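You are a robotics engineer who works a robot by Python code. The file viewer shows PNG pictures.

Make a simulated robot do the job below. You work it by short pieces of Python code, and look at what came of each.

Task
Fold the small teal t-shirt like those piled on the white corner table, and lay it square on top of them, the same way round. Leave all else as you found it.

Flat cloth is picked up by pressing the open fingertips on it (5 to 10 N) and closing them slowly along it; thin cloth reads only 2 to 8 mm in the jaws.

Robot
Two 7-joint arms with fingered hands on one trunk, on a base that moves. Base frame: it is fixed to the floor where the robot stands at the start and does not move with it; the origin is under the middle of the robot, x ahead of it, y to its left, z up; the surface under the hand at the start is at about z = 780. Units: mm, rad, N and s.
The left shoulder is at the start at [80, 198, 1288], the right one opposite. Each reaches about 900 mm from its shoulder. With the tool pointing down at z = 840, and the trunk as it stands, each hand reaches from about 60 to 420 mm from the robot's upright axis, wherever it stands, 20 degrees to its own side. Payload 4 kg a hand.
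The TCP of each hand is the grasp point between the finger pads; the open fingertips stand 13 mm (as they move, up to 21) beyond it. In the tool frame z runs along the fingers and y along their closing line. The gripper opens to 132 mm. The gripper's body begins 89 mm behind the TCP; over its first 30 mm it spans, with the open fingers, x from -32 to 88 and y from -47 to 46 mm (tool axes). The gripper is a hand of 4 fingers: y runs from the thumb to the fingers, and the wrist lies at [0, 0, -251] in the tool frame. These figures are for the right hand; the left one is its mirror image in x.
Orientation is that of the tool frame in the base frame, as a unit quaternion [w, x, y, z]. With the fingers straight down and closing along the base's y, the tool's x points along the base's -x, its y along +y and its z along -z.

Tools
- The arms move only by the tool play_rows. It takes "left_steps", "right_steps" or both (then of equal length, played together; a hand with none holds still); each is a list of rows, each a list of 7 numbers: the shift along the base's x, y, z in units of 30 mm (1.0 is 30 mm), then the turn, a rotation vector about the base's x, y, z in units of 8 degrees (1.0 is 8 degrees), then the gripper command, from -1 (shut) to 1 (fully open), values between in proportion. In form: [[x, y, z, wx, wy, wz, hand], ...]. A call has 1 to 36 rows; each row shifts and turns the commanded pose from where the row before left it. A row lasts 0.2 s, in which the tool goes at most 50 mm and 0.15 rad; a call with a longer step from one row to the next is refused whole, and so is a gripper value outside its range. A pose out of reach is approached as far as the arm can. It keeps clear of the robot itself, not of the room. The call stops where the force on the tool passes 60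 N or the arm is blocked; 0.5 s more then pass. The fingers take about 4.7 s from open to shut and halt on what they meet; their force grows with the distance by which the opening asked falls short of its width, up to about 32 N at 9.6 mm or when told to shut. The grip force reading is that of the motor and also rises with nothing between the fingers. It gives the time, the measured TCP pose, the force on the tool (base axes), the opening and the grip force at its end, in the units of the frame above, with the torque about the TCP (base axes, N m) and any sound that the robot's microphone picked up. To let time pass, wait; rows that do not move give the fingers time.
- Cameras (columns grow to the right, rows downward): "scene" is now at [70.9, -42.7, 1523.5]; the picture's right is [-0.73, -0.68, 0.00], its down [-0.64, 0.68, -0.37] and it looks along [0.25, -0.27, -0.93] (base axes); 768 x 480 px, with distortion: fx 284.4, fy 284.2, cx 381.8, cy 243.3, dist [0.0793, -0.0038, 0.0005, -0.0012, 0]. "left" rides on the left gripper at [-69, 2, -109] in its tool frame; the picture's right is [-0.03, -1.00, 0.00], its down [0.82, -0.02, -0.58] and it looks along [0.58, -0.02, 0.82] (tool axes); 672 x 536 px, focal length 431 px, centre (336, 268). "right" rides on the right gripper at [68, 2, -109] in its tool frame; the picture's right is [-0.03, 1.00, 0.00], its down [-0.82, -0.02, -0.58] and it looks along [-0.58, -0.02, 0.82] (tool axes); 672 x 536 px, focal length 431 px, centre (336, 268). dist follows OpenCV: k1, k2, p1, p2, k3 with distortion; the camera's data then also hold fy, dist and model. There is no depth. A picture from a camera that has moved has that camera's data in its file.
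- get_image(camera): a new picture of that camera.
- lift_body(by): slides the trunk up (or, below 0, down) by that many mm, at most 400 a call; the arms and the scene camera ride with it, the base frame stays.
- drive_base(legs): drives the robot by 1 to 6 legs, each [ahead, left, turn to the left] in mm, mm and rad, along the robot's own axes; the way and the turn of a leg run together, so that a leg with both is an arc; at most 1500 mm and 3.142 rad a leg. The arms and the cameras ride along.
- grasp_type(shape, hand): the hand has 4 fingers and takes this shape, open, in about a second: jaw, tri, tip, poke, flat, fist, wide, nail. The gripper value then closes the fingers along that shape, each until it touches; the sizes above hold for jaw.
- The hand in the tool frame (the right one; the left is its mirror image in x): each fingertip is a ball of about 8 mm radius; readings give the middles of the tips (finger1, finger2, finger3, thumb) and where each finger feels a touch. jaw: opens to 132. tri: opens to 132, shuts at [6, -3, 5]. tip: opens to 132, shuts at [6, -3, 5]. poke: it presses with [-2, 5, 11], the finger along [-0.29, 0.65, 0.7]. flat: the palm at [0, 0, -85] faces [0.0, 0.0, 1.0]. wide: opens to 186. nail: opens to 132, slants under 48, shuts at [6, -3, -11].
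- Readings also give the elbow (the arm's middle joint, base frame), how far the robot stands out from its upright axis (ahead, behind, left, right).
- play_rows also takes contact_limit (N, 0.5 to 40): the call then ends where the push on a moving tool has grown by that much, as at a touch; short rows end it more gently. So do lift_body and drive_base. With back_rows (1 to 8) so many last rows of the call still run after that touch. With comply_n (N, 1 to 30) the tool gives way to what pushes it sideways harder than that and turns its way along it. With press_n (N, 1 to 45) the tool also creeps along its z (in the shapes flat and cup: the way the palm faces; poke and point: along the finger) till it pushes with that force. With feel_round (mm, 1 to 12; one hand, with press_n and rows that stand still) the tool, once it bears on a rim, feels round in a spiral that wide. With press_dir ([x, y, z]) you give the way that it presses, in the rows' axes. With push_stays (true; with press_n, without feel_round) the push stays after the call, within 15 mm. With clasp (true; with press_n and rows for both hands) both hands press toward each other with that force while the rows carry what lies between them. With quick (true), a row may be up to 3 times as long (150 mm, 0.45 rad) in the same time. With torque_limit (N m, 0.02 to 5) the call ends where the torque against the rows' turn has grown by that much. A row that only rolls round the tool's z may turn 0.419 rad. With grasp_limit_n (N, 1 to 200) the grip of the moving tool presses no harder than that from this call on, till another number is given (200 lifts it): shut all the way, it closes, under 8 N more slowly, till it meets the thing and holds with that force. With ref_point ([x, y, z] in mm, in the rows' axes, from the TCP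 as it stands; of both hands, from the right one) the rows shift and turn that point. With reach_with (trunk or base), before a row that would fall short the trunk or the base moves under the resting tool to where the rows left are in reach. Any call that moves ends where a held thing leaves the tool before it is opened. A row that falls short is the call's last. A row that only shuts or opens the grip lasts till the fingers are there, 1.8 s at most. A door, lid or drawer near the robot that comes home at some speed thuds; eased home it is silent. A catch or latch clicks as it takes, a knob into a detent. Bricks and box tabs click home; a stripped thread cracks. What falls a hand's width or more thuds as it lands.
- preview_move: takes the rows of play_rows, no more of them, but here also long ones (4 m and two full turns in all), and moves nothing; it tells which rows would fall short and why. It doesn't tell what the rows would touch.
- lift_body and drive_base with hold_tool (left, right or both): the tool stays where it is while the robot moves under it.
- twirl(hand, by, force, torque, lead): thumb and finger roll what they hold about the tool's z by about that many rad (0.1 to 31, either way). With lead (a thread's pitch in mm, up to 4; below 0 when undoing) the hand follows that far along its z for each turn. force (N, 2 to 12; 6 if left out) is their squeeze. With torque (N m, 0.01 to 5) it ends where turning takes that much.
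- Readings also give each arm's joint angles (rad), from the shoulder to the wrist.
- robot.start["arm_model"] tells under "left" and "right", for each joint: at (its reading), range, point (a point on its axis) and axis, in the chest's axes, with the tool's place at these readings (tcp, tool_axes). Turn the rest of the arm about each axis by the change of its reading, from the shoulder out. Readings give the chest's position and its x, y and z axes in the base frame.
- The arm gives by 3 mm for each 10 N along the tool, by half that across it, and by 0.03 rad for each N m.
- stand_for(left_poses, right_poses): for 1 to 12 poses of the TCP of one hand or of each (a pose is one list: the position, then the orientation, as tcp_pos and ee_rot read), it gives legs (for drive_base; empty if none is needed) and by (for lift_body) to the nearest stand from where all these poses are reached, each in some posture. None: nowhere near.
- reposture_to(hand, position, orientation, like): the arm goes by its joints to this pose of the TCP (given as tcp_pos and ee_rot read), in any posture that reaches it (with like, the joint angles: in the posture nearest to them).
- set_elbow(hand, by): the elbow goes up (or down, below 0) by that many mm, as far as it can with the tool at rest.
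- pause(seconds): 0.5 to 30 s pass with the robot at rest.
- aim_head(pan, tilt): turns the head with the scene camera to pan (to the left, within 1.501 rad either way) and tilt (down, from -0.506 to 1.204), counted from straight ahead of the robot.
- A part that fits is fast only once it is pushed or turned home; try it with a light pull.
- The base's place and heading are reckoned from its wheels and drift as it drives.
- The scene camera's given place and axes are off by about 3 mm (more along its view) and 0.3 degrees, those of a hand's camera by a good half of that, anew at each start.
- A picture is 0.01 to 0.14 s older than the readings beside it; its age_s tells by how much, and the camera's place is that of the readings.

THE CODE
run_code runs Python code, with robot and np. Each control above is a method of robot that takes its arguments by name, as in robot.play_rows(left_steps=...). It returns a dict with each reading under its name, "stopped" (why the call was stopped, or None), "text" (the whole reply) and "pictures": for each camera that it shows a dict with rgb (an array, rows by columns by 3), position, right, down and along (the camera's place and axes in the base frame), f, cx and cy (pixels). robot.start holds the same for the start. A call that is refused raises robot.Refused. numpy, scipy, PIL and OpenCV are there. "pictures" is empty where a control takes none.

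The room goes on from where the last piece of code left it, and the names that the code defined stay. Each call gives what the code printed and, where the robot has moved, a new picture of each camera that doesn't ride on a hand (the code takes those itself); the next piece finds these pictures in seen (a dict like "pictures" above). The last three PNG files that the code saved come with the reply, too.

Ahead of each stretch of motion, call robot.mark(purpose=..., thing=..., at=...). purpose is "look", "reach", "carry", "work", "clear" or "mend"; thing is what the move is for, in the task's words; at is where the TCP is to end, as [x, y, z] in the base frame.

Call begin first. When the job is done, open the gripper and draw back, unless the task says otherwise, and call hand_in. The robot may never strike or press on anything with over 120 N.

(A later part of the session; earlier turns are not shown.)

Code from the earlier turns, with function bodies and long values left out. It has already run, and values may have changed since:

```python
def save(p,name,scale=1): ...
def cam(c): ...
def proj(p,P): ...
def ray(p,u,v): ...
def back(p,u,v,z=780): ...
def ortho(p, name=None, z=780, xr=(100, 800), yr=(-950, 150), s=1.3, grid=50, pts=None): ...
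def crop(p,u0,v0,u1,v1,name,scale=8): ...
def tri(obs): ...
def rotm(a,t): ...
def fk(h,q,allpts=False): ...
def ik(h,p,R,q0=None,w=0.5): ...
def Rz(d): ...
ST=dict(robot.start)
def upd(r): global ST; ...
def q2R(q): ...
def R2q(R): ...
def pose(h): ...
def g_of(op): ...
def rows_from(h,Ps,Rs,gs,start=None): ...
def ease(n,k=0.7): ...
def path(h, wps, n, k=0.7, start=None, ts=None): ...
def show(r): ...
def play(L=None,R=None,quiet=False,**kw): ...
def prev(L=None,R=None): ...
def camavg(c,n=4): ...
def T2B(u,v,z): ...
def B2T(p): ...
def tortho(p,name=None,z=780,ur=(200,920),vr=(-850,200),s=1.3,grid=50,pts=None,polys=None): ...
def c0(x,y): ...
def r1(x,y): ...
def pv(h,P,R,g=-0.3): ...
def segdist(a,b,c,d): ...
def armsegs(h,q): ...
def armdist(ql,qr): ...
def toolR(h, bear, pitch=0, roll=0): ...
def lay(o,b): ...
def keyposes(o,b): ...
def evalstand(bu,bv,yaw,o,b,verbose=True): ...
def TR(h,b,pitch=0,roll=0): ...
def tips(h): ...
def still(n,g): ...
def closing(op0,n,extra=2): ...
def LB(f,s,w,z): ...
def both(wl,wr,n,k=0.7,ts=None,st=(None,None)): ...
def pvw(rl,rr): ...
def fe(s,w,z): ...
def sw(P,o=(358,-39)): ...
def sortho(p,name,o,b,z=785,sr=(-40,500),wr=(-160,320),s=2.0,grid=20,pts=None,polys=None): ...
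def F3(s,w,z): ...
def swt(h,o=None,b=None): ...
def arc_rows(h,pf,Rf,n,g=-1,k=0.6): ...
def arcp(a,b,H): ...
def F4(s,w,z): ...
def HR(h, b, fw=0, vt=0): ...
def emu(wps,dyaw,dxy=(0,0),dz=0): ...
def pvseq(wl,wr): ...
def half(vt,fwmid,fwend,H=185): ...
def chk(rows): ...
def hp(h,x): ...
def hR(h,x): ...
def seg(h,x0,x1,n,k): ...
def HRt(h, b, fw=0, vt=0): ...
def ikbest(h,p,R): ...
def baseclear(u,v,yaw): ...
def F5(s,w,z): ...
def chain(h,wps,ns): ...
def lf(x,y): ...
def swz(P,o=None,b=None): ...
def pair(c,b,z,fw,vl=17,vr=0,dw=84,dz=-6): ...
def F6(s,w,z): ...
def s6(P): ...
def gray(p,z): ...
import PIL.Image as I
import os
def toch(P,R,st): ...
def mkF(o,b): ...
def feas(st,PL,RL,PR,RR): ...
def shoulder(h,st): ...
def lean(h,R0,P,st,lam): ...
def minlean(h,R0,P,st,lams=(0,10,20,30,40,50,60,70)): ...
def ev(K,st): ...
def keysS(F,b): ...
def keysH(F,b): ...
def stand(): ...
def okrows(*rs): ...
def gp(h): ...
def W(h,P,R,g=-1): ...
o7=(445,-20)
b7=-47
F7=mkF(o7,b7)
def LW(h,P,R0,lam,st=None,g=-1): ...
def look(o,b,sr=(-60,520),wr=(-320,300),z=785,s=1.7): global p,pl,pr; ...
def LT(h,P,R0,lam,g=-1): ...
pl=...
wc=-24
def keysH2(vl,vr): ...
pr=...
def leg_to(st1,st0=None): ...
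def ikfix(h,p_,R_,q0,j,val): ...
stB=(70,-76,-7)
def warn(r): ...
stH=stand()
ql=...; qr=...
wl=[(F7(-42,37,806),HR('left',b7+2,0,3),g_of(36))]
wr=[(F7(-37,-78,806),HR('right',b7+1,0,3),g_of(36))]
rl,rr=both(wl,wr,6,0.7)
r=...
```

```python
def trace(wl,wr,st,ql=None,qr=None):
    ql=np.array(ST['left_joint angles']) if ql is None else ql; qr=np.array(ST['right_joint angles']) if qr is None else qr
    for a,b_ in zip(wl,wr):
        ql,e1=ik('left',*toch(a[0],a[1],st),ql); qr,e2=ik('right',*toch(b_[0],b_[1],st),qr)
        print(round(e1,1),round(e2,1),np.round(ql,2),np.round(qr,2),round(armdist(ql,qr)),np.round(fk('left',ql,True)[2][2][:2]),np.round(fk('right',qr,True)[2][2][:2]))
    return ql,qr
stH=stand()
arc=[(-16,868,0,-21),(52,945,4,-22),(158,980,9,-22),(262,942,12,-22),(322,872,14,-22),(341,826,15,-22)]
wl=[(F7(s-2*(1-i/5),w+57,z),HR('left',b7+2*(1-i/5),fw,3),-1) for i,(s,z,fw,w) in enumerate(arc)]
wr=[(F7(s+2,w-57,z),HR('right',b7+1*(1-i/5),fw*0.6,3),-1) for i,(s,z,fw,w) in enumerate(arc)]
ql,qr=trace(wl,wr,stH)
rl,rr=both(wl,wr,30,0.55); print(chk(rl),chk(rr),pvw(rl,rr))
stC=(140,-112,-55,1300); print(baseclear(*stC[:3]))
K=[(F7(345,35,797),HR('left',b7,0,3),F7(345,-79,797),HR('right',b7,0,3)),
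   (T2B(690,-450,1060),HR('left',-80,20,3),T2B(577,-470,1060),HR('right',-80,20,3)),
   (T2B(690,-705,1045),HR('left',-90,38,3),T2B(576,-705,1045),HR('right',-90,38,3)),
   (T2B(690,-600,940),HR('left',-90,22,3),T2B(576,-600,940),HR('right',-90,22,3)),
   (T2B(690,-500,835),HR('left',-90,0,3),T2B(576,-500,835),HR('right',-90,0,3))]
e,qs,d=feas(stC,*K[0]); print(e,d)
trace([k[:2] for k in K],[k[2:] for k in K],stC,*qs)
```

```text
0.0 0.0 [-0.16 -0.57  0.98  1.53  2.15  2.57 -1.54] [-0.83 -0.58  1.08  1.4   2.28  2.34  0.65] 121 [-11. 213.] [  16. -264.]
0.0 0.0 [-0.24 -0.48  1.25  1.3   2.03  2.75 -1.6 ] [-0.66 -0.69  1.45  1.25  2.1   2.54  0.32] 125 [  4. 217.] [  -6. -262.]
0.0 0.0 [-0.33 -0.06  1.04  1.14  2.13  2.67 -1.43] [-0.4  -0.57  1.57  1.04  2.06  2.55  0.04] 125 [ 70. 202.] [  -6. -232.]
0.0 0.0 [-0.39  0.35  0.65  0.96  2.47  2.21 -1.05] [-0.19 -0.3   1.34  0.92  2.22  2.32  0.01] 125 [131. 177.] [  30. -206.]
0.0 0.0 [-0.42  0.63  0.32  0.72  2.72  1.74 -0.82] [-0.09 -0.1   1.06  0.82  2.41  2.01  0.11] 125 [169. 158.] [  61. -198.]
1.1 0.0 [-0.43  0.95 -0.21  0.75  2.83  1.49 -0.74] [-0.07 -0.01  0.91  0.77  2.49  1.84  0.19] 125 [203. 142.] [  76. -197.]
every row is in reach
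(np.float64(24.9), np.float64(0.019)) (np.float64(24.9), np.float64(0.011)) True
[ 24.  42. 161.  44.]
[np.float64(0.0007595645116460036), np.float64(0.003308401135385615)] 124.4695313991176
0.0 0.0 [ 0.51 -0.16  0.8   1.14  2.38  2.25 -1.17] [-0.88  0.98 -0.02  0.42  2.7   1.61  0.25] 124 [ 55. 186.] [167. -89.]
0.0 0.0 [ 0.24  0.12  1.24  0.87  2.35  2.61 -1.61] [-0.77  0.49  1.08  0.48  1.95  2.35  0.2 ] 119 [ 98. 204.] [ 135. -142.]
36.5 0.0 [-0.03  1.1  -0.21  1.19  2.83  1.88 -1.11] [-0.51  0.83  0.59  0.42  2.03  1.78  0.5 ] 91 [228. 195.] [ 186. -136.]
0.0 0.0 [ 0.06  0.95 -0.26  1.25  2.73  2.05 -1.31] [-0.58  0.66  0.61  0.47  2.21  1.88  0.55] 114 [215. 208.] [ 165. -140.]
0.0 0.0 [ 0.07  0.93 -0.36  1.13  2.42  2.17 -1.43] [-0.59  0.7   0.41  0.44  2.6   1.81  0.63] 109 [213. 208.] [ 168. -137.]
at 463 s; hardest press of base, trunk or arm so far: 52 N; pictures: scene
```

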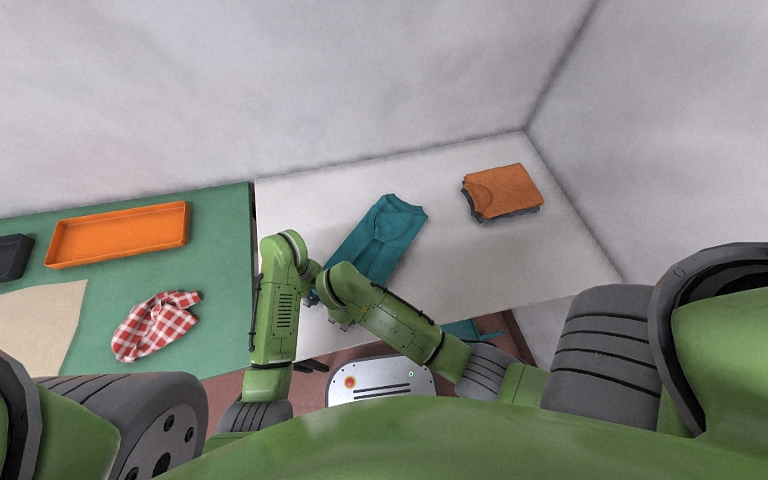

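```python
robot.mark(purpose='work',thing='small teal t-shirt',at=[float(x) for x in wr[-1][0]])
r=play(rl[:8],rr[:8]); warn(r)
pr=camavg('right',3); pl=camavg('left',3); I.fromarray(np.hstack([pl['rgb'],pr['rgb']]).astype(np.uint8)).save('hands.png')
```

```text
stopped: None clock 464.6
left [ 456.8 -121.7  896.7] [-0.026 -0.253  0.967 -0.018] F [-1.5, 0.0, 0.2] open 12.6 gf 31.3 q [-0.18, -0.524, 1.016, 1.499, 2.094, 2.662, -1.581]
right [ 357.1 -180.   896.6] [ 0.025 -0.247  0.969  0.001] F [1.5, -0.5, 0.5] open 13.6 gf 32.1 q [-0.771, -0.585, 1.121, 1.419, 2.187, 2.452, 0.506]
[]
at 465 s; hardest press of base, trunk or arm so far: 52 N; pictures: scene, hands.png
```

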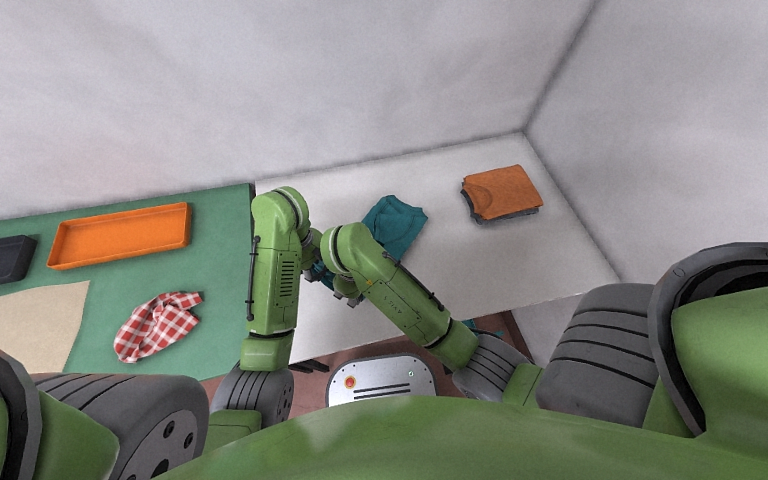

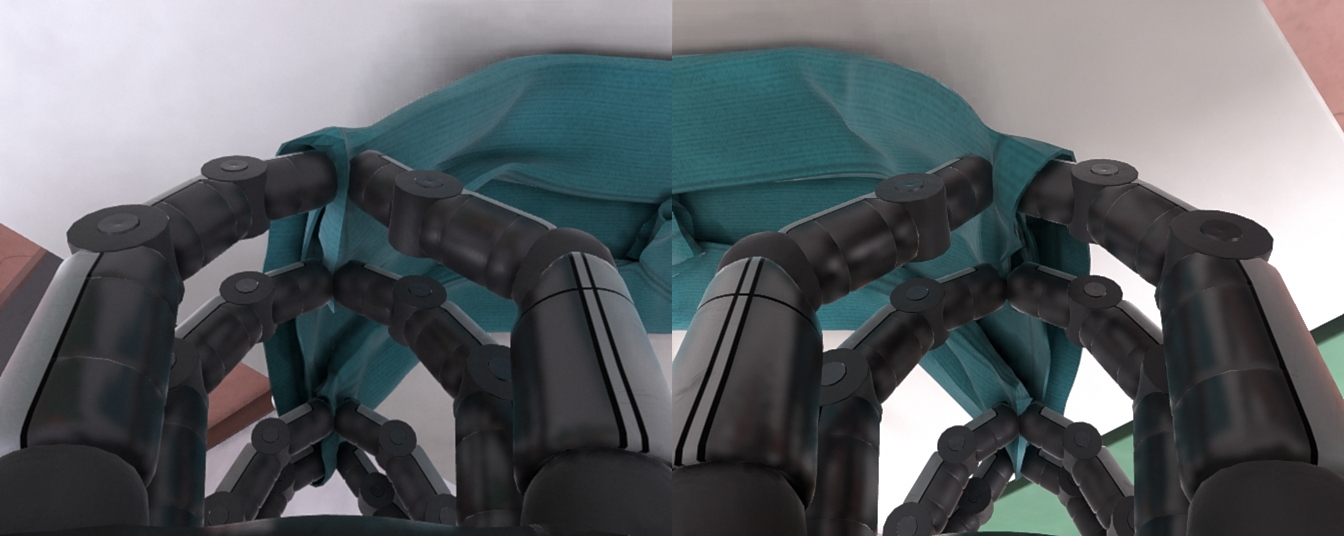

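```python
r=play(rl[8:],rr[8:]); warn(r)
look(o7,b7,sr=(80,460),wr=(-200,140),z=800,s=2.6)
```

```text
stopped: None clock 473.2
left [ 613.3 -422.2  821.5] [ 0.004 -0.235  0.963 -0.131] F [-0.8, 0.2, 0.2] open 11.6 gf 32.2 q [-0.426, 0.878, -0.019, 0.595, 2.854, 1.449, -0.726]
right [ 513.6 -477.6  822.4] [ 0.043 -0.24   0.967 -0.07 ] F [0.1, 0.6, 1.8] open 13.6 gf 31.9 q [-0.068, 0.01, 0.829, 0.843, 2.48, 1.857, 0.175]
[]
at 474 s; hardest press of base, trunk or arm so far: 52 N; pictures: scene, hands.png, so.png
```

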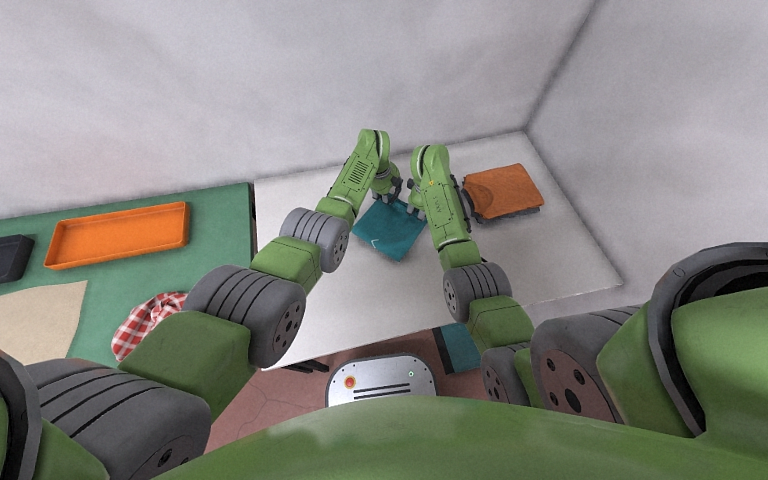

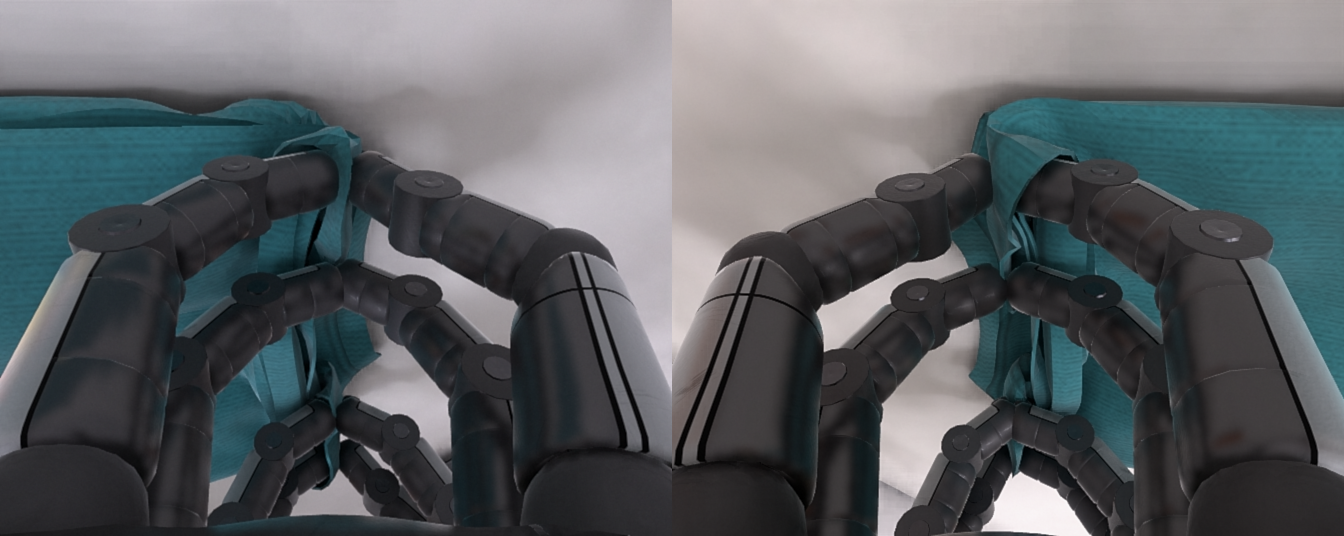

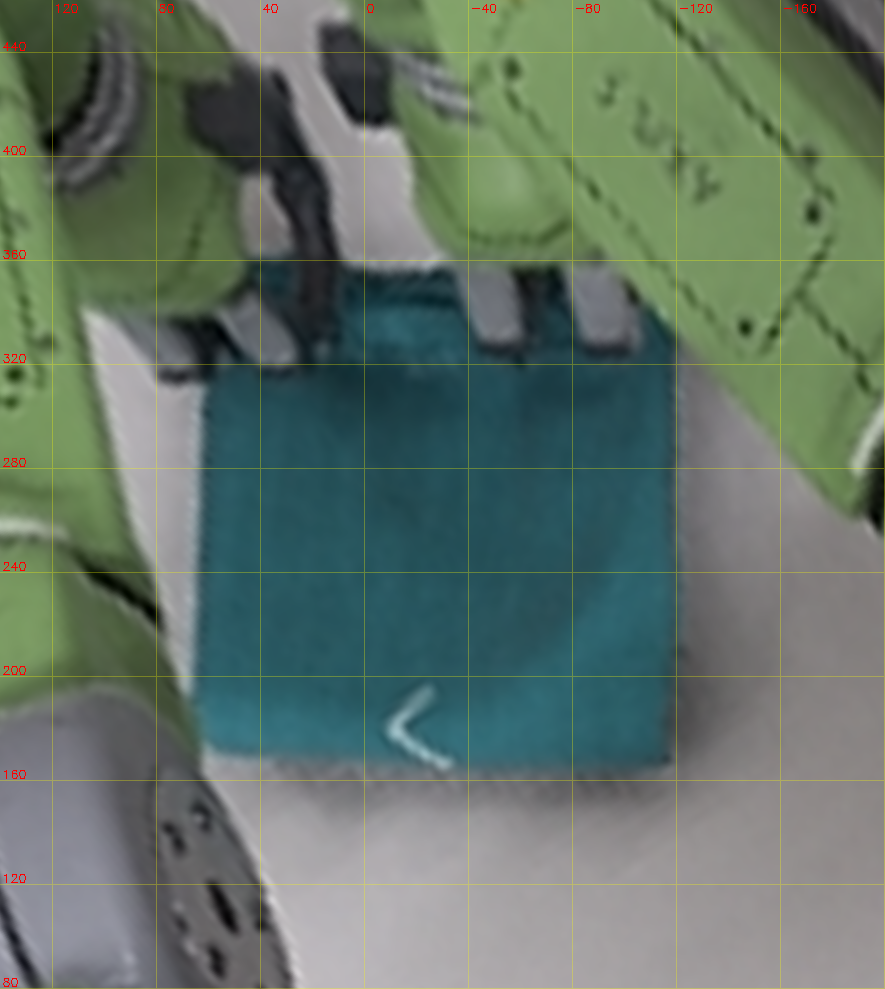

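```python
def far_keys(fwl,fwr,vl,vr):
    return [(F7(338,35,800),HR('left',b7,-9,3),F7(338,-79,800),HR('right',b7,-9,3)),
   (T2B(690,-712,1010),HR('left',-90,fwl,vl),T2B(576,-712,1010),HR('right',-90,fwr,vr)),
   (T2B(690,-520,835),HR('left',-90,0,3),T2B(576,-520,835),HR('right',-90,0,3))]
for st in [(150,-112,-52,1230),(160,-112,-48,1230),(150,-116,-56,1200),(150,-116,-56,1260)]:
    print(st,baseclear(*st[:3]))
    k=far_keys(30,30,3,3)
    for kk in (k[0],k[2]):
        e,qs,d=feas(st,*kk); print('   ',np.round(e,1),round(d),np.round(qs[0],2),np.round(qs[1],2))
    for fwl,vl in [(25,3),(32,3),(32,-5),(40,3),(32,10)]:
        kk=far_keys(fwl,min(fwl,28),vl,6-vl if vl<3 else 3)[1]
        e,qs,d=feas(st,*kk); print('   far',fwl,vl,np.round(e,1),round(d),np.round(qs[0],2),np.round(qs[1],2))
```

```text
(150, -112, -52, 1230) [ 19.  39. 173.  41.]
    [0. 0.] 124 [ 0.4  -0.22  1.33  0.64  2.16  2.5  -1.29] [-0.8   0.82  0.25  0.54  2.57  2.11  0.01]
    [0. 0.] 112 [-0.02  0.68  0.57  0.44  2.44  2.15 -1.38] [-0.5   0.63  0.42  0.78  2.37  2.23  0.37]
   far 25 3 [13.  0.] 115 [-0.11  1.45 -0.21  0.61  2.83  1.79 -1.09] [-0.37  1.    0.38  0.62  2.07  2.11  0.2 ]
   far 32 3 [18.8  0. ] 114 [-0.1   1.29 -0.21  0.92  2.83  1.87 -1.1 ] [-0.38  0.95  0.41  0.66  2.03  2.1   0.21]
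   far 32 -5 [0. 0.] 124 [-0.13  1.04  0.32  0.58  2.82  1.69 -1.  ] [-0.35  0.79  0.51  0.82  2.16  2.06  0.18]
   far 40 3 [37.8  0. ] 106 [-0.1   1.15 -0.21  1.18  2.83  1.88 -1.08] [-0.38  0.95  0.41  0.66  2.03  2.1   0.21]
   far 32 10 [42.6  0. ] 113 [-0.08  1.29 -0.21  0.93  2.83  1.98 -1.18] [-0.38  0.95  0.41  0.66  2.03  2.1   0.21]
(160, -112, -48, 1230) [ 16.  37. 187.  40.]
    [0. 0.] 124 [ 0.3  -0.2   1.32  0.64  2.16  2.5  -1.26] [-0.74  0.64  0.4   0.66  2.49  2.24 -0.05]
    [0. 0.] 114 [-0.12  0.75  0.5   0.43  2.46  2.12 -1.34] [-0.42  0.5   0.51  0.88  2.3   2.34  0.3 ]
   far 25 3 [20.2  0. ] 113 [-0.2   1.46 -0.21  0.59  2.83  1.76 -1.06] [-0.29  0.85  0.52  0.7   2.01  2.22  0.1 ]
   far 32 3 [23.9  0. ] 111 [-0.19  1.31 -0.21  0.88  2.83  1.82 -1.07] [-0.3   0.81  0.54  0.74  1.97  2.2   0.11]
   far 32 -5 [0. 0.] 124 [-0.22  1.14  0.18  0.6   2.83  1.65 -0.97] [-0.27  0.67  0.6   0.9   2.11  2.14  0.1 ]
   far 40 3 [41.  0.] 104 [-0.19  1.18 -0.21  1.13  2.83  1.84 -1.04] [-0.3   0.81  0.54  0.74  1.97  2.2   0.11]
   far 32 10 [48.1  0. ] 110 [-0.18  1.31 -0.21  0.9   2.83  1.94 -1.14] [-0.3   0.81  0.54  0.74  1.97  2.2   0.11]
(150, -116, -56, 1200) [ 19.  34. 164.  31.]
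    [0. 0.] 124 [ 0.51 -0.31  1.55  0.54  2.12  2.53 -1.36] [-0.87  0.91  0.23  0.5   2.54  2.15 -0.02]
    [0. 0.] 111 [ 0.06  0.56  0.8   0.41  2.36  2.27 -1.47] [-0.57  0.71  0.42  0.73  2.34  2.28  0.34]
   far 25 3 [0. 0.] 120 [-0.02  1.36  0.09  0.41  2.83  1.85 -1.13] [-0.44  1.15  0.29  0.54  2.08  2.1   0.21]
   far 32 3 [2.8 0. ] 123 [-0.    1.3  -0.21  0.97  2.83  1.97 -1.16] [-0.46  1.09  0.33  0.58  2.04  2.09  0.22]
   far 32 -5 [0. 0.] 124 [-0.05  0.96  0.45  0.64  2.76  1.84 -1.06] [-0.43  0.91  0.47  0.74  2.15  2.06  0.18]
   far 40 3 [23.6  0. ] 113 [-0.    1.16 -0.21  1.24  2.83  1.99 -1.13] [-0.46  1.09  0.33  0.58  2.04  2.09  0.22]
   far 32 10 [26.  0.] 122 [ 0.02  1.32 -0.21  0.96  2.83  2.08 -1.23] [-0.46  1.09  0.33  0.58  2.04  2.09  0.22]
(150, -116, -56, 1260) [ 19.  34. 164.  31.]
    [0. 0.] 124 [ 0.51 -0.24  1.21  0.78  2.18  2.46 -1.3 ] [-0.87  1.07 -0.03  0.39  2.71  1.83  0.12]
    [0. 0.] 111 [ 0.06  0.57  0.59  0.52  2.45  2.13 -1.38] [-0.57  0.71  0.31  0.7   2.47  2.06  0.47]
   far 25 3 [3.5 0. ] 118 [-0.02  1.35 -0.21  0.72  2.83  1.83 -1.12] [-0.44  1.06  0.27  0.58  2.15  1.98  0.31]
   far 32 3 [15.  0.] 116 [-0.02  1.18 -0.21  1.04  2.83  1.9  -1.13] [-0.46  1.    0.3   0.61  2.11  1.97  0.32]
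   far 32 -5 [0. 0.] 124 [-0.05  0.88  0.41  0.68  2.82  1.72 -1.02] [-0.43  0.82  0.42  0.78  2.22  1.94  0.27]
   far 40 3 [37.3  0. ] 107 [-0.02  1.06 -0.21  1.27  2.83  1.9  -1.09] [-0.46  1.    0.3   0.61  2.11  1.97  0.32]
   far 32 10 [38.  0.] 116 [ 0.    1.21 -0.21  1.02  2.83  2.01 -1.2 ] [-0.46  1.    0.3   0.61  2.11  1.97  0.32]
at 474 s; hardest press of base, trunk or arm so far: 52 N; pictures: none, as the robot has not moved
```

```python
stC=(148,-114,-55,1230); st0=stand()
dxy=(T2B(stC[0],stC[1],0)-T2B(st0[0],st0[1],0))[:2]
seqL=[(F7(338,35,815),HR('left',b7,-9,3),-1),(T2B(700,-330,1010),HR('left',-62,10,0),-1),(T2B(690,-712,1010),HR('left',-90,30,-5),-1),(T2B(690,-520,835),HR('left',-90,0,0),-1)]
seqR=[(F7(338,-79,815),HR('right',b7,-9,3),-1),(T2B(599,-383,1010),HR('right',-62,10,6),-1),(T2B(576,-712,1010),HR('right',-90,28,11),-1),(T2B(576,-520,835),HR('right',-90,0,6),-1)]
for extra in (0,-12):
    print('extra',extra)
    a=emu(seqL,stC[2]-st0[2]+extra,dxy,stC[3]-st0[3]); b_=emu(seqR,stC[2]-st0[2]+extra,dxy,stC[3]-st0[3])
    pvw(chain('left',a,[10,6,8,6]),chain('right',b_,[10,6,8,6]))
ql=np.array(ST['left_joint angles']); qr=np.array(ST['right_joint angles'])
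for t in (0.25,0.5,0.75,1):
    s_=tuple(np.array(st0)*(1-t)+np.array(stC[:3]+(st0[3],))*t); print(baseclear(*s_[:3]),end=' ')
    ql,qr=trace([pose('left')],[pose('right')],s_,ql,qr)
print(leg_to(stC))
```

```text
extra 0
left hand would fall short: row 15, 16 (row 15: joint 3, 6 at its end (1 is at the shoulder); short by 25.0 mm and 0.052 rad; another posture of the arm reaches the last pose; with reach_with the robot looks for a place from which the rows are in reach)
extra -12
left hand would fall short: row 14, 15, 16, 17 (row 14: joint 3, 6 at its end (1 is at the shoulder); short by 32.0 mm and 0.052 rad; another posture of the arm reaches the last pose; with reach_with the robot looks for a place from which the rows are in reach)
right hand would fall short: row 10 (row 10: the arm is stretched; short by 27.0 mm and 0.052 rad; the last pose is in reach with the trunk moved by -100.0 mm; with reach_with the robot looks for a place from which the rows are in reach)
[ 55.  43. 170. 188.] 0.0 0.0 [-0.21  0.47  0.19  1.03  2.73  1.74 -0.82] [-0.31  0.14  0.75  0.76  2.5   1.82  0.23] 125 [152. 183.] [ 101. -189.]
[ 36.  60. 178. 135.] 0.0 0.0 [ 0.02  0.2   0.3   1.3   2.66  1.9  -0.9 ] [-0.54  0.28  0.66  0.67  2.52  1.76  0.27] 125 [111. 199.] [ 118. -173.]
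[ 25.  59. 176.  84.] 0.0 0.0 [ 0.28 -0.02  0.37  1.51  2.62  2.   -0.99] [-0.74  0.42  0.55  0.59  2.55  1.7   0.3 ] 125 [ 75. 198.] [ 129. -150.]
[ 20.  36. 166.  36.] 0.0 0.0 [ 0.58 -0.2   0.41  1.67  2.61  2.05 -1.11] [-0.93  0.57  0.44  0.5   2.58  1.63  0.32] 125 [ 50. 180.] [ 132. -124.]
[86.01830068167226, 8.8697960792705, -0.8439664641520136]
at 474 s; hardest press of base, trunk or arm so far: 52 N; pictures: scene
```

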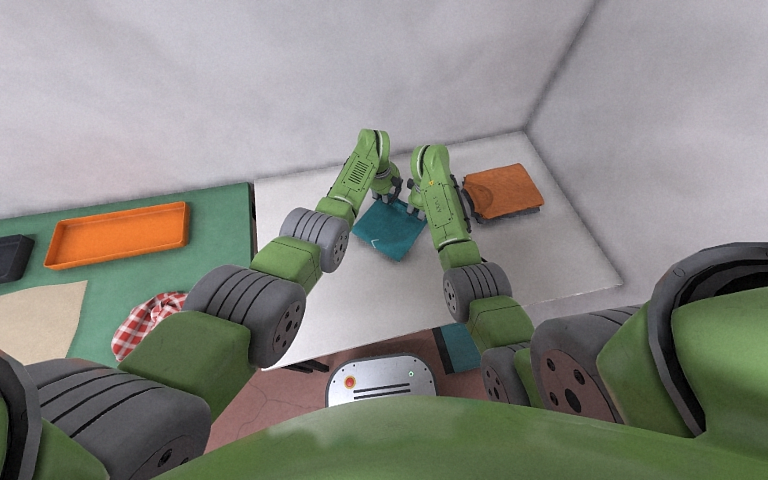

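```python
p=camavg('scene',8); crop(p,300,310,500,420,'c1.png',6)
for px in [(433.5,330),(448,372)]: print(np.round(B2T(back(p,*px,3))))
tortho(p,'o0.png',z=3,ur=(50,450),vr=(-560,200),s=1.4)
```

```text
[ 370. -427.    3.]
[ 165. -432.    3.]
at 474 s; hardest press of base, trunk or arm so far: 52 N; pictures: c1.png, o0.png
```

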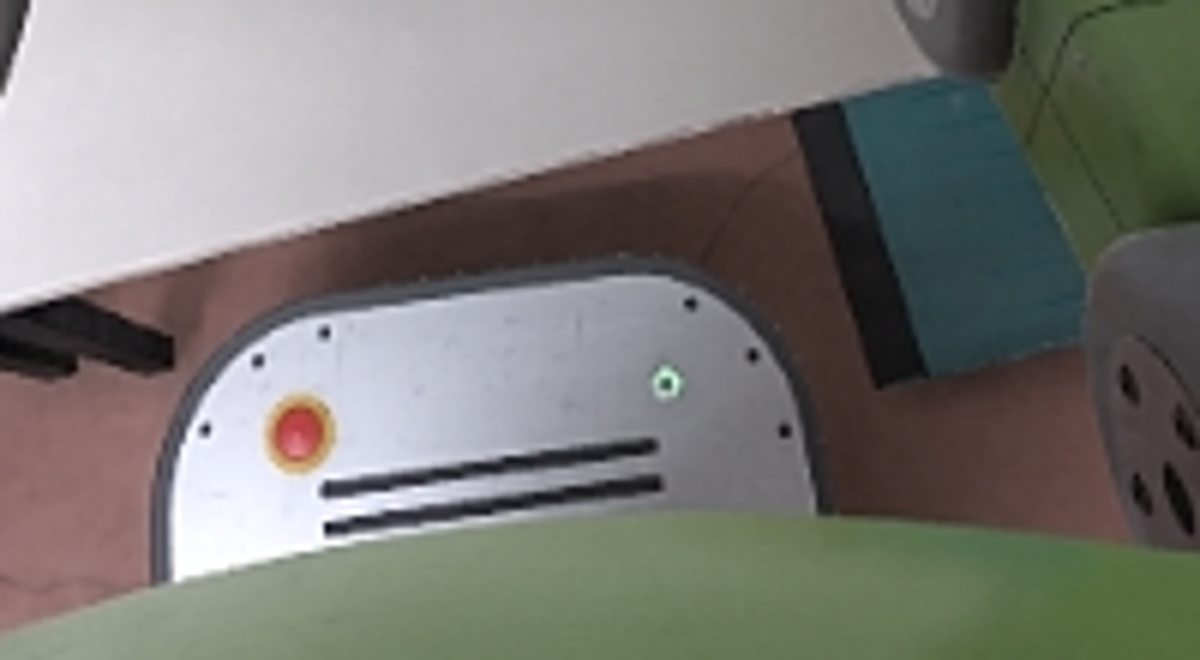

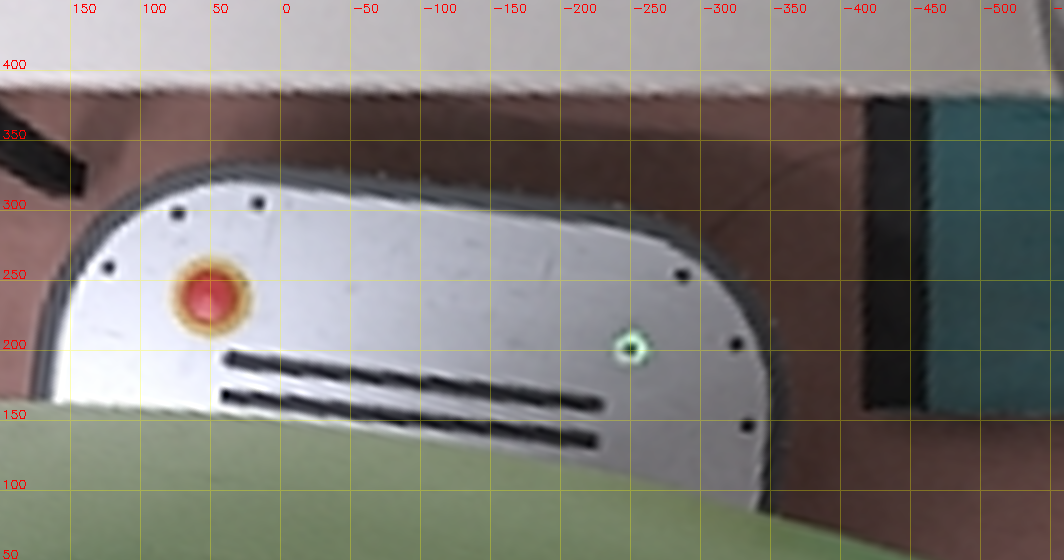

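```python
robot.mark(purpose='reach',thing='small teal t-shirt',at=[float(x) for x in F7(338,-79,800)])
r=upd(robot.drive_base(legs=[leg_to(stC)],hold_tool='both')); show(r); warn(r); print(stand(),baseclear(*stand()[:3]))
if not r['stopped']:
    r=upd(robot.lift_body(by=float(1228-stand()[3]),hold_tool='both')); show(r); warn(r)
stH=stand(); print(stH,swz(pose('left')[0],o7,b7),swz(pose('right')[0],o7,b7))
look(o7,b7,sr=(80,460),wr=(-200,140),z=800,s=2.6)
```

```text
stopped: None clock 481.8
left [ 609.2 -426.8  822.4] [ 0.003 -0.229  0.965 -0.131] F [-0.5, -1.7, 0.6] open 11.2 gf 31.7 q [0.585, -0.202, 0.414, 1.681, 2.602, 2.068, -1.114]
right [ 509.9 -482.5  822.2] [ 0.043 -0.232  0.969 -0.07 ] F [0.3, 0.7, -0.5] open 13.3 gf 32.3 q [-0.934, 0.576, 0.445, 0.48, 2.581, 1.621, 0.321]
[]
(144.67046245715494, -111.58004880995941, -55.80406237573517, 1325.3) [ 24.  36. 163.  37.]
stopped: None clock 485.5
left [ 609.3 -426.9  823.1] [ 0.003 -0.23   0.964 -0.131] F [-0.5, 0.1, 1.7] open 11.2 gf 31.5 q [0.585, -0.157, 0.459, 1.817, 2.363, 2.45, -1.321]
right [ 510.2 -482.6  823.1] [ 0.043 -0.232  0.969 -0.07 ] F [-1.0, -0.3, -0.4] open 13.3 gf 32.2 q [-0.934, 0.511, 0.599, 0.6, 2.456, 1.901, 0.178]
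[]
(144.57400671530917, -111.60643611495595, -55.80406237573517, 1254.1) [343.  29. 823.] [346. -84. 823.]
at 487 s; hardest press of base, trunk or arm so far: 52 N; pictures: scene, hands.png, so.png
```

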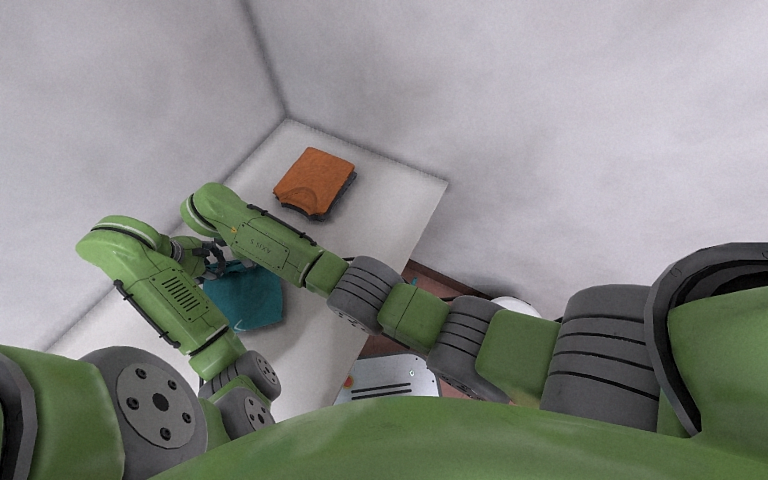

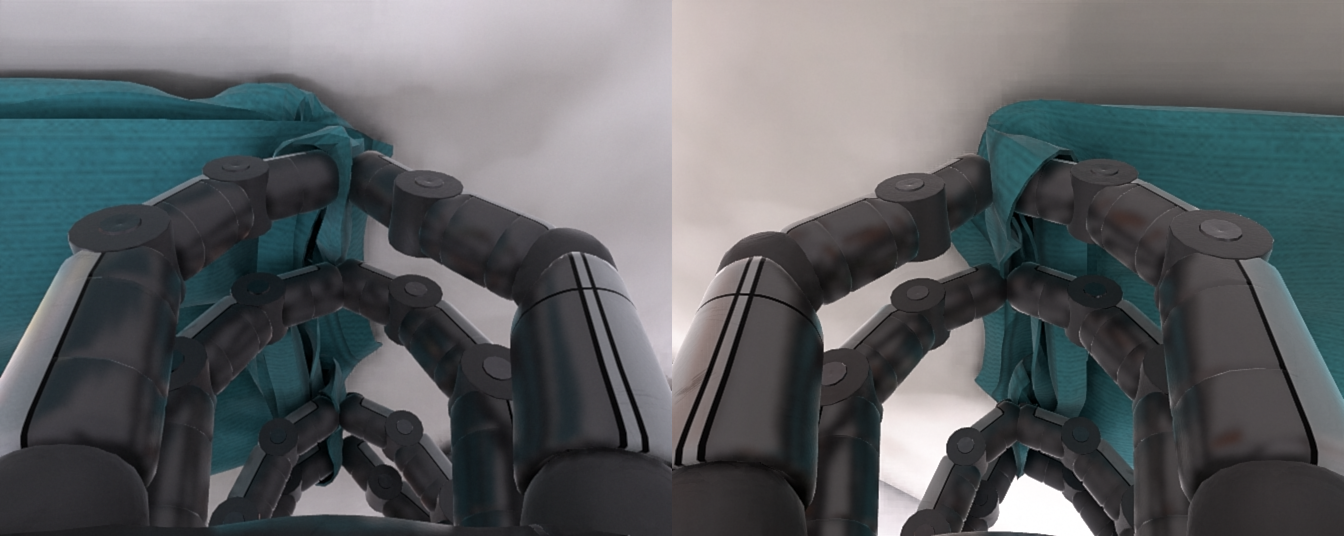

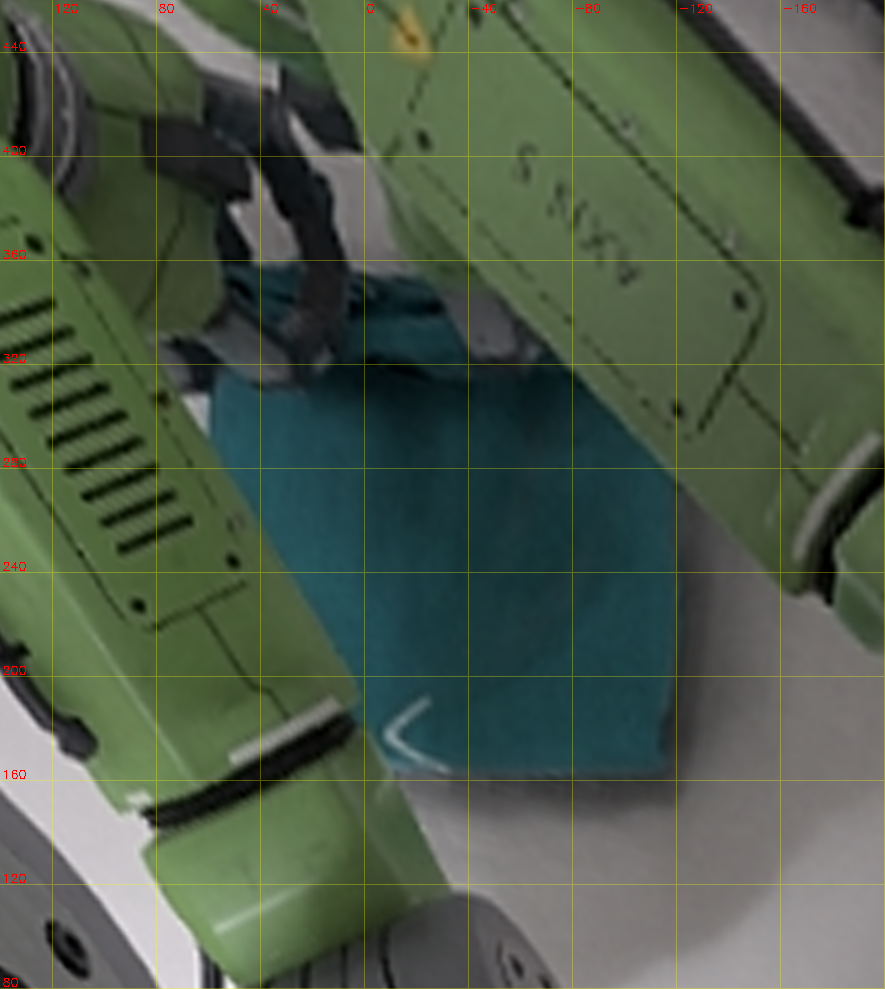

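```python
import inspect
look(o7,b7,sr=(100,460),wr=(-200,150),z=790,s=2.6)
save(p,'scene.png') if 'name' in inspect.signature(save).parameters or True else None
for h in ('left','right'):
    print(h,swz(pose(h)[0],o7,b7)); print(swt(h,o7,b7))
print(stand()); show(ST)
```

```text
left [343.  29. 823.]
[[337.9  47.1 819.7]
 [339.7  11.5 823.5]
 [349.4  10.8 823.2]
 [353.6  46.8 823.1]]
right [346. -84. 823.]
[[ 340.  -102.6  821.3]
 [ 339.9  -66.2  820.9]
 [ 354.3  -66.1  823.3]
 [ 355.  -102.4  821.8]]
(144.57400671530917, -111.60643611495595, -55.80406237573517, 1254.1)
stopped: None clock 485.5
left [ 609.3 -426.9  823.1] [ 0.003 -0.23   0.964 -0.131] F [-0.5, 0.1, 1.7] open 11.2 gf 31.5 q [0.585, -0.157, 0.459, 1.817, 2.363, 2.45, -1.321]
right [ 510.2 -482.6  823.1] [ 0.043 -0.232  0.969 -0.07 ] F [-1.0, -0.3, -0.4] open 13.3 gf 32.2 q [-0.934, 0.511, 0.599, 0.6, 2.456, 1.901, 0.178]
at 491 s; hardest press of base, trunk or arm so far: 52 N; pictures: hands.png, so.png, scene.png
```

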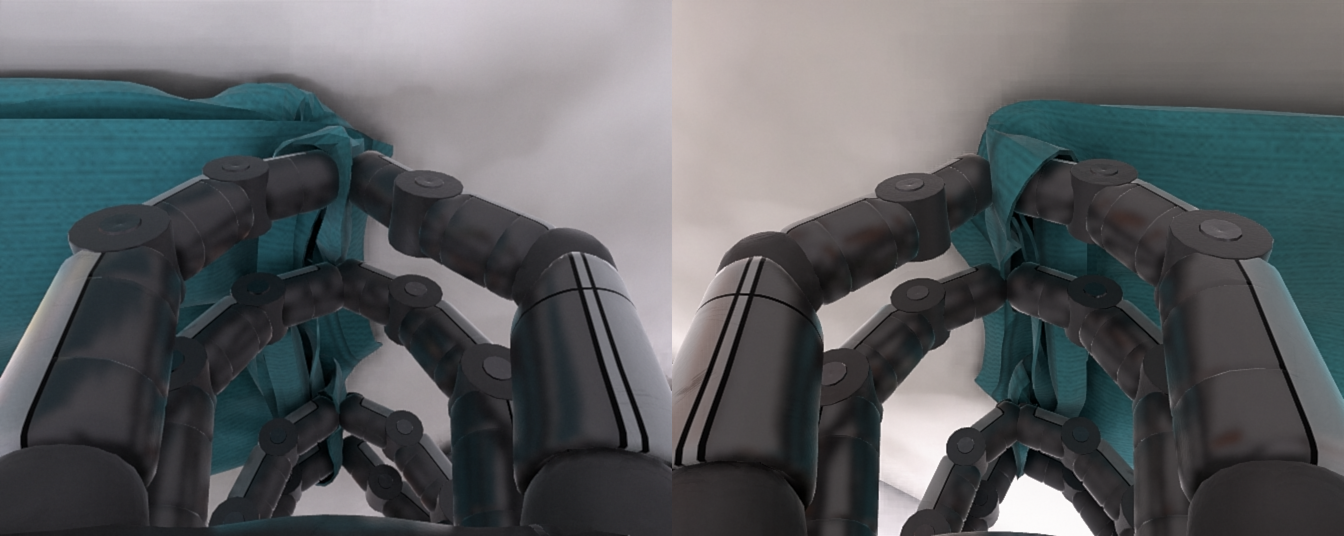

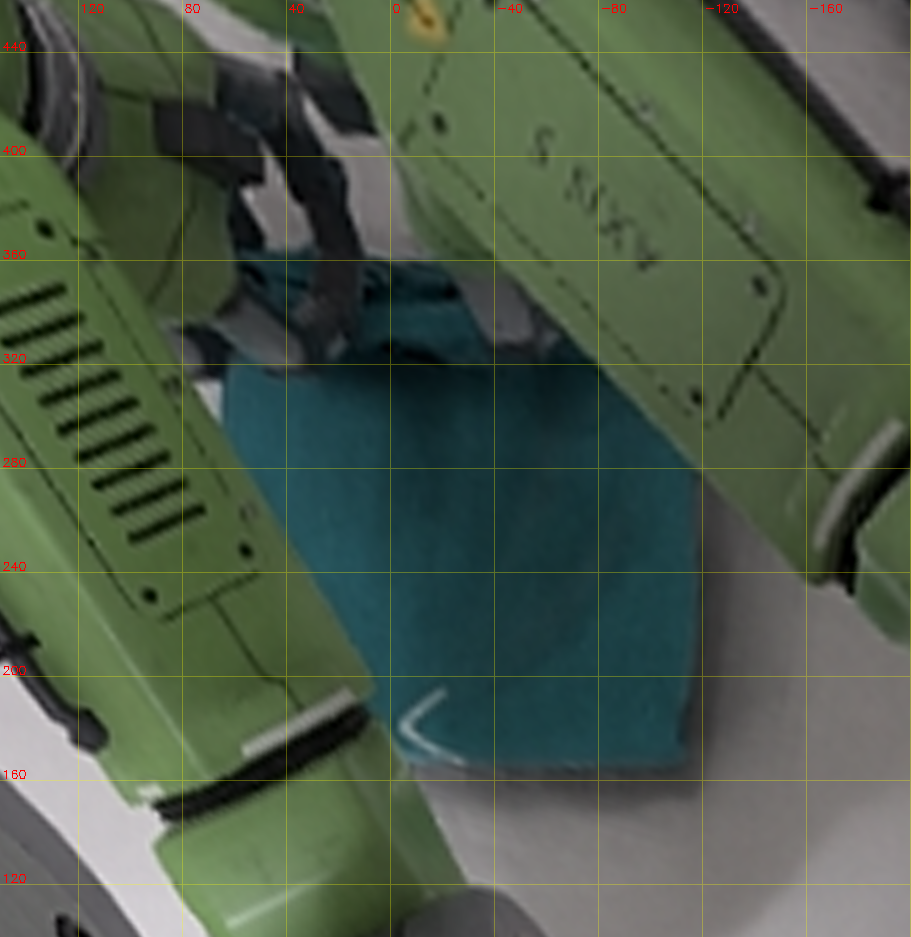

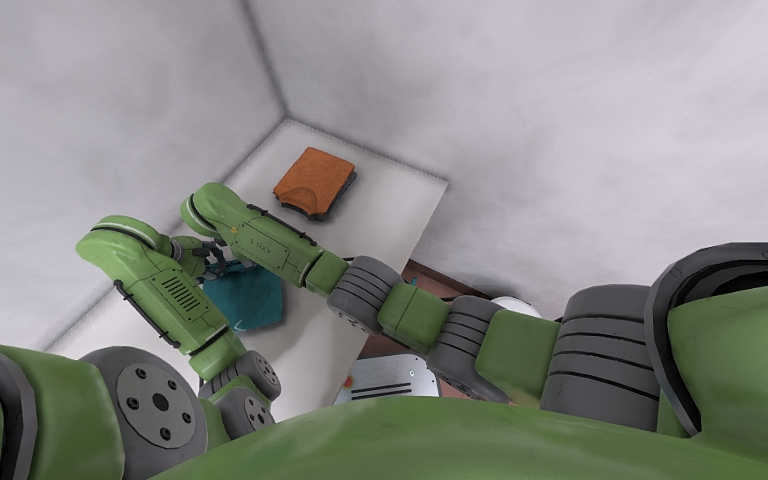

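```python
tortho(p,'pile.png',z=814,ur=(480,800),vr=(-800,-420),s=2.6,grid=20)
sortho(pl,'sl.png',o7,b7,z=790,sr=(250,420),wr=(-100,100),s=4,grid=20)
sortho(pr,'sr.png',o7,b7,z=790,sr=(250,420),wr=(-150,50),s=4,grid=20);
```

```text
at 491 s; hardest press of base, trunk or arm so far: 52 N; pictures: pile.png, sl.png, sr.png
```

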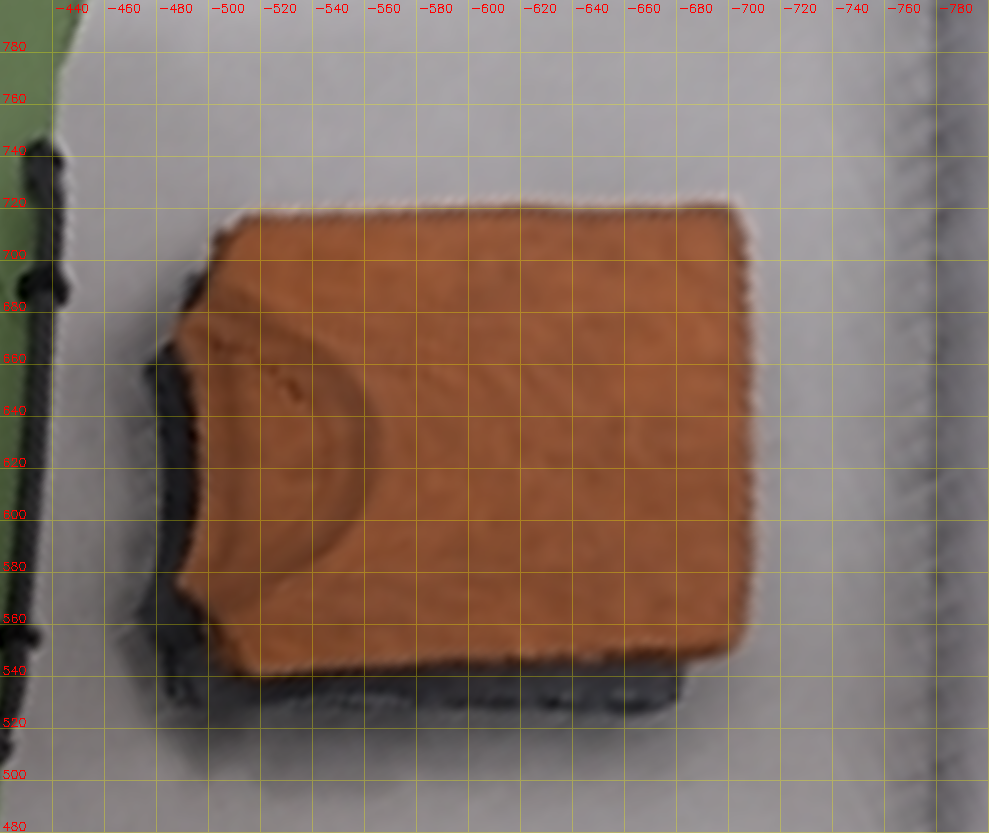

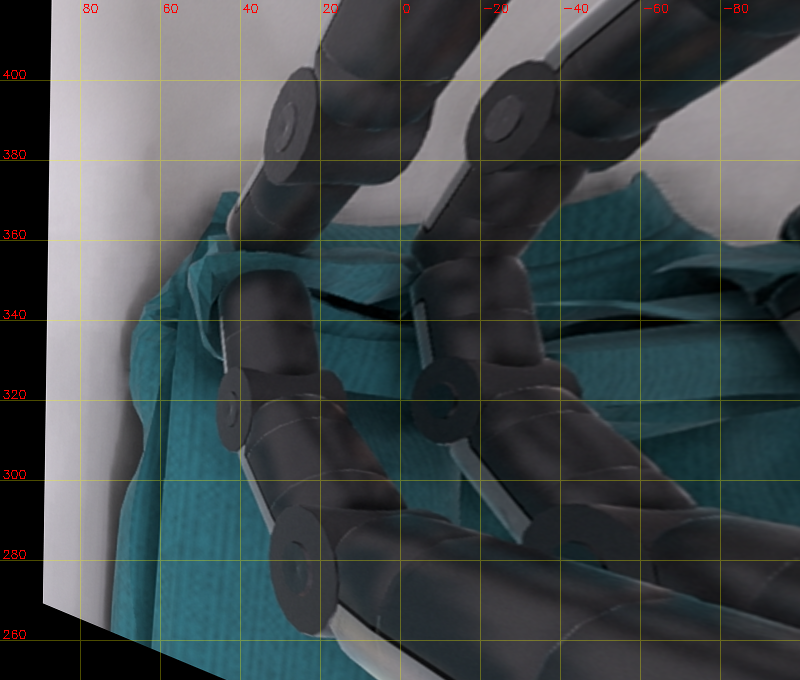

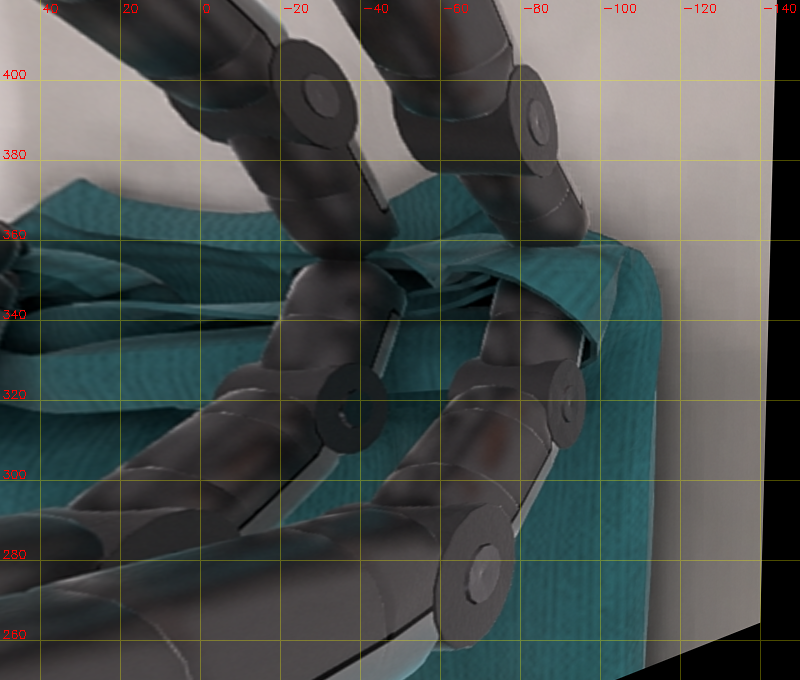

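```python
print(np.round(swz(pl['position'],o7,b7)),np.round(swz(pr['position'],o7,b7)))
wl=[(F7(336,34,823),HR('left',b7,3,3),-1),(F7(337,35,830),HR('left',b7,-9,3),g_of(46))]
wr=[(F7(337,-80,823),HR('right',b7,0,3),-1),(F7(338,-79,830),HR('right',b7,-9,3),g_of(46))]
st=stand()
trace(wl+[(F7(337,35,798),HR('left',b7,-9,3),0)],wr+[(F7(338,-79,798),HR('right',b7,-9,3),0)],st)
rl,rr=both(wl,wr,10,ts=[0,.4,1])
print(okrows(rl,rr)); pvw(rl,rr)
```

```text
[316. 105. 924.] [ 328. -157.  928.]
0.0 0.0 [ 0.54 -0.16  0.72  1.48  2.05  2.71 -1.52] [-0.9   0.69  0.48  0.47  2.55  1.94  0.11] 125 [ 56. 185.] [ 145. -113.]
0.0 0.0 [ 0.5  -0.15  1.08  0.96  1.87  2.83 -1.61] [-0.86  1.01  0.18  0.32  2.66  1.94  0.07] 124 [ 56. 186.] [171. -89.]
0.0 0.4 [ 0.5  -0.1   0.91  1.05  1.98  2.71 -1.5 ] [-0.86  1.24 -0.21  0.33  2.75  1.74  0.15] 125 [ 63. 190.] [182. -76.]
True
every row is in reach
at 493 s; hardest press of base, trunk or arm so far: 52 N; pictures: scene
```

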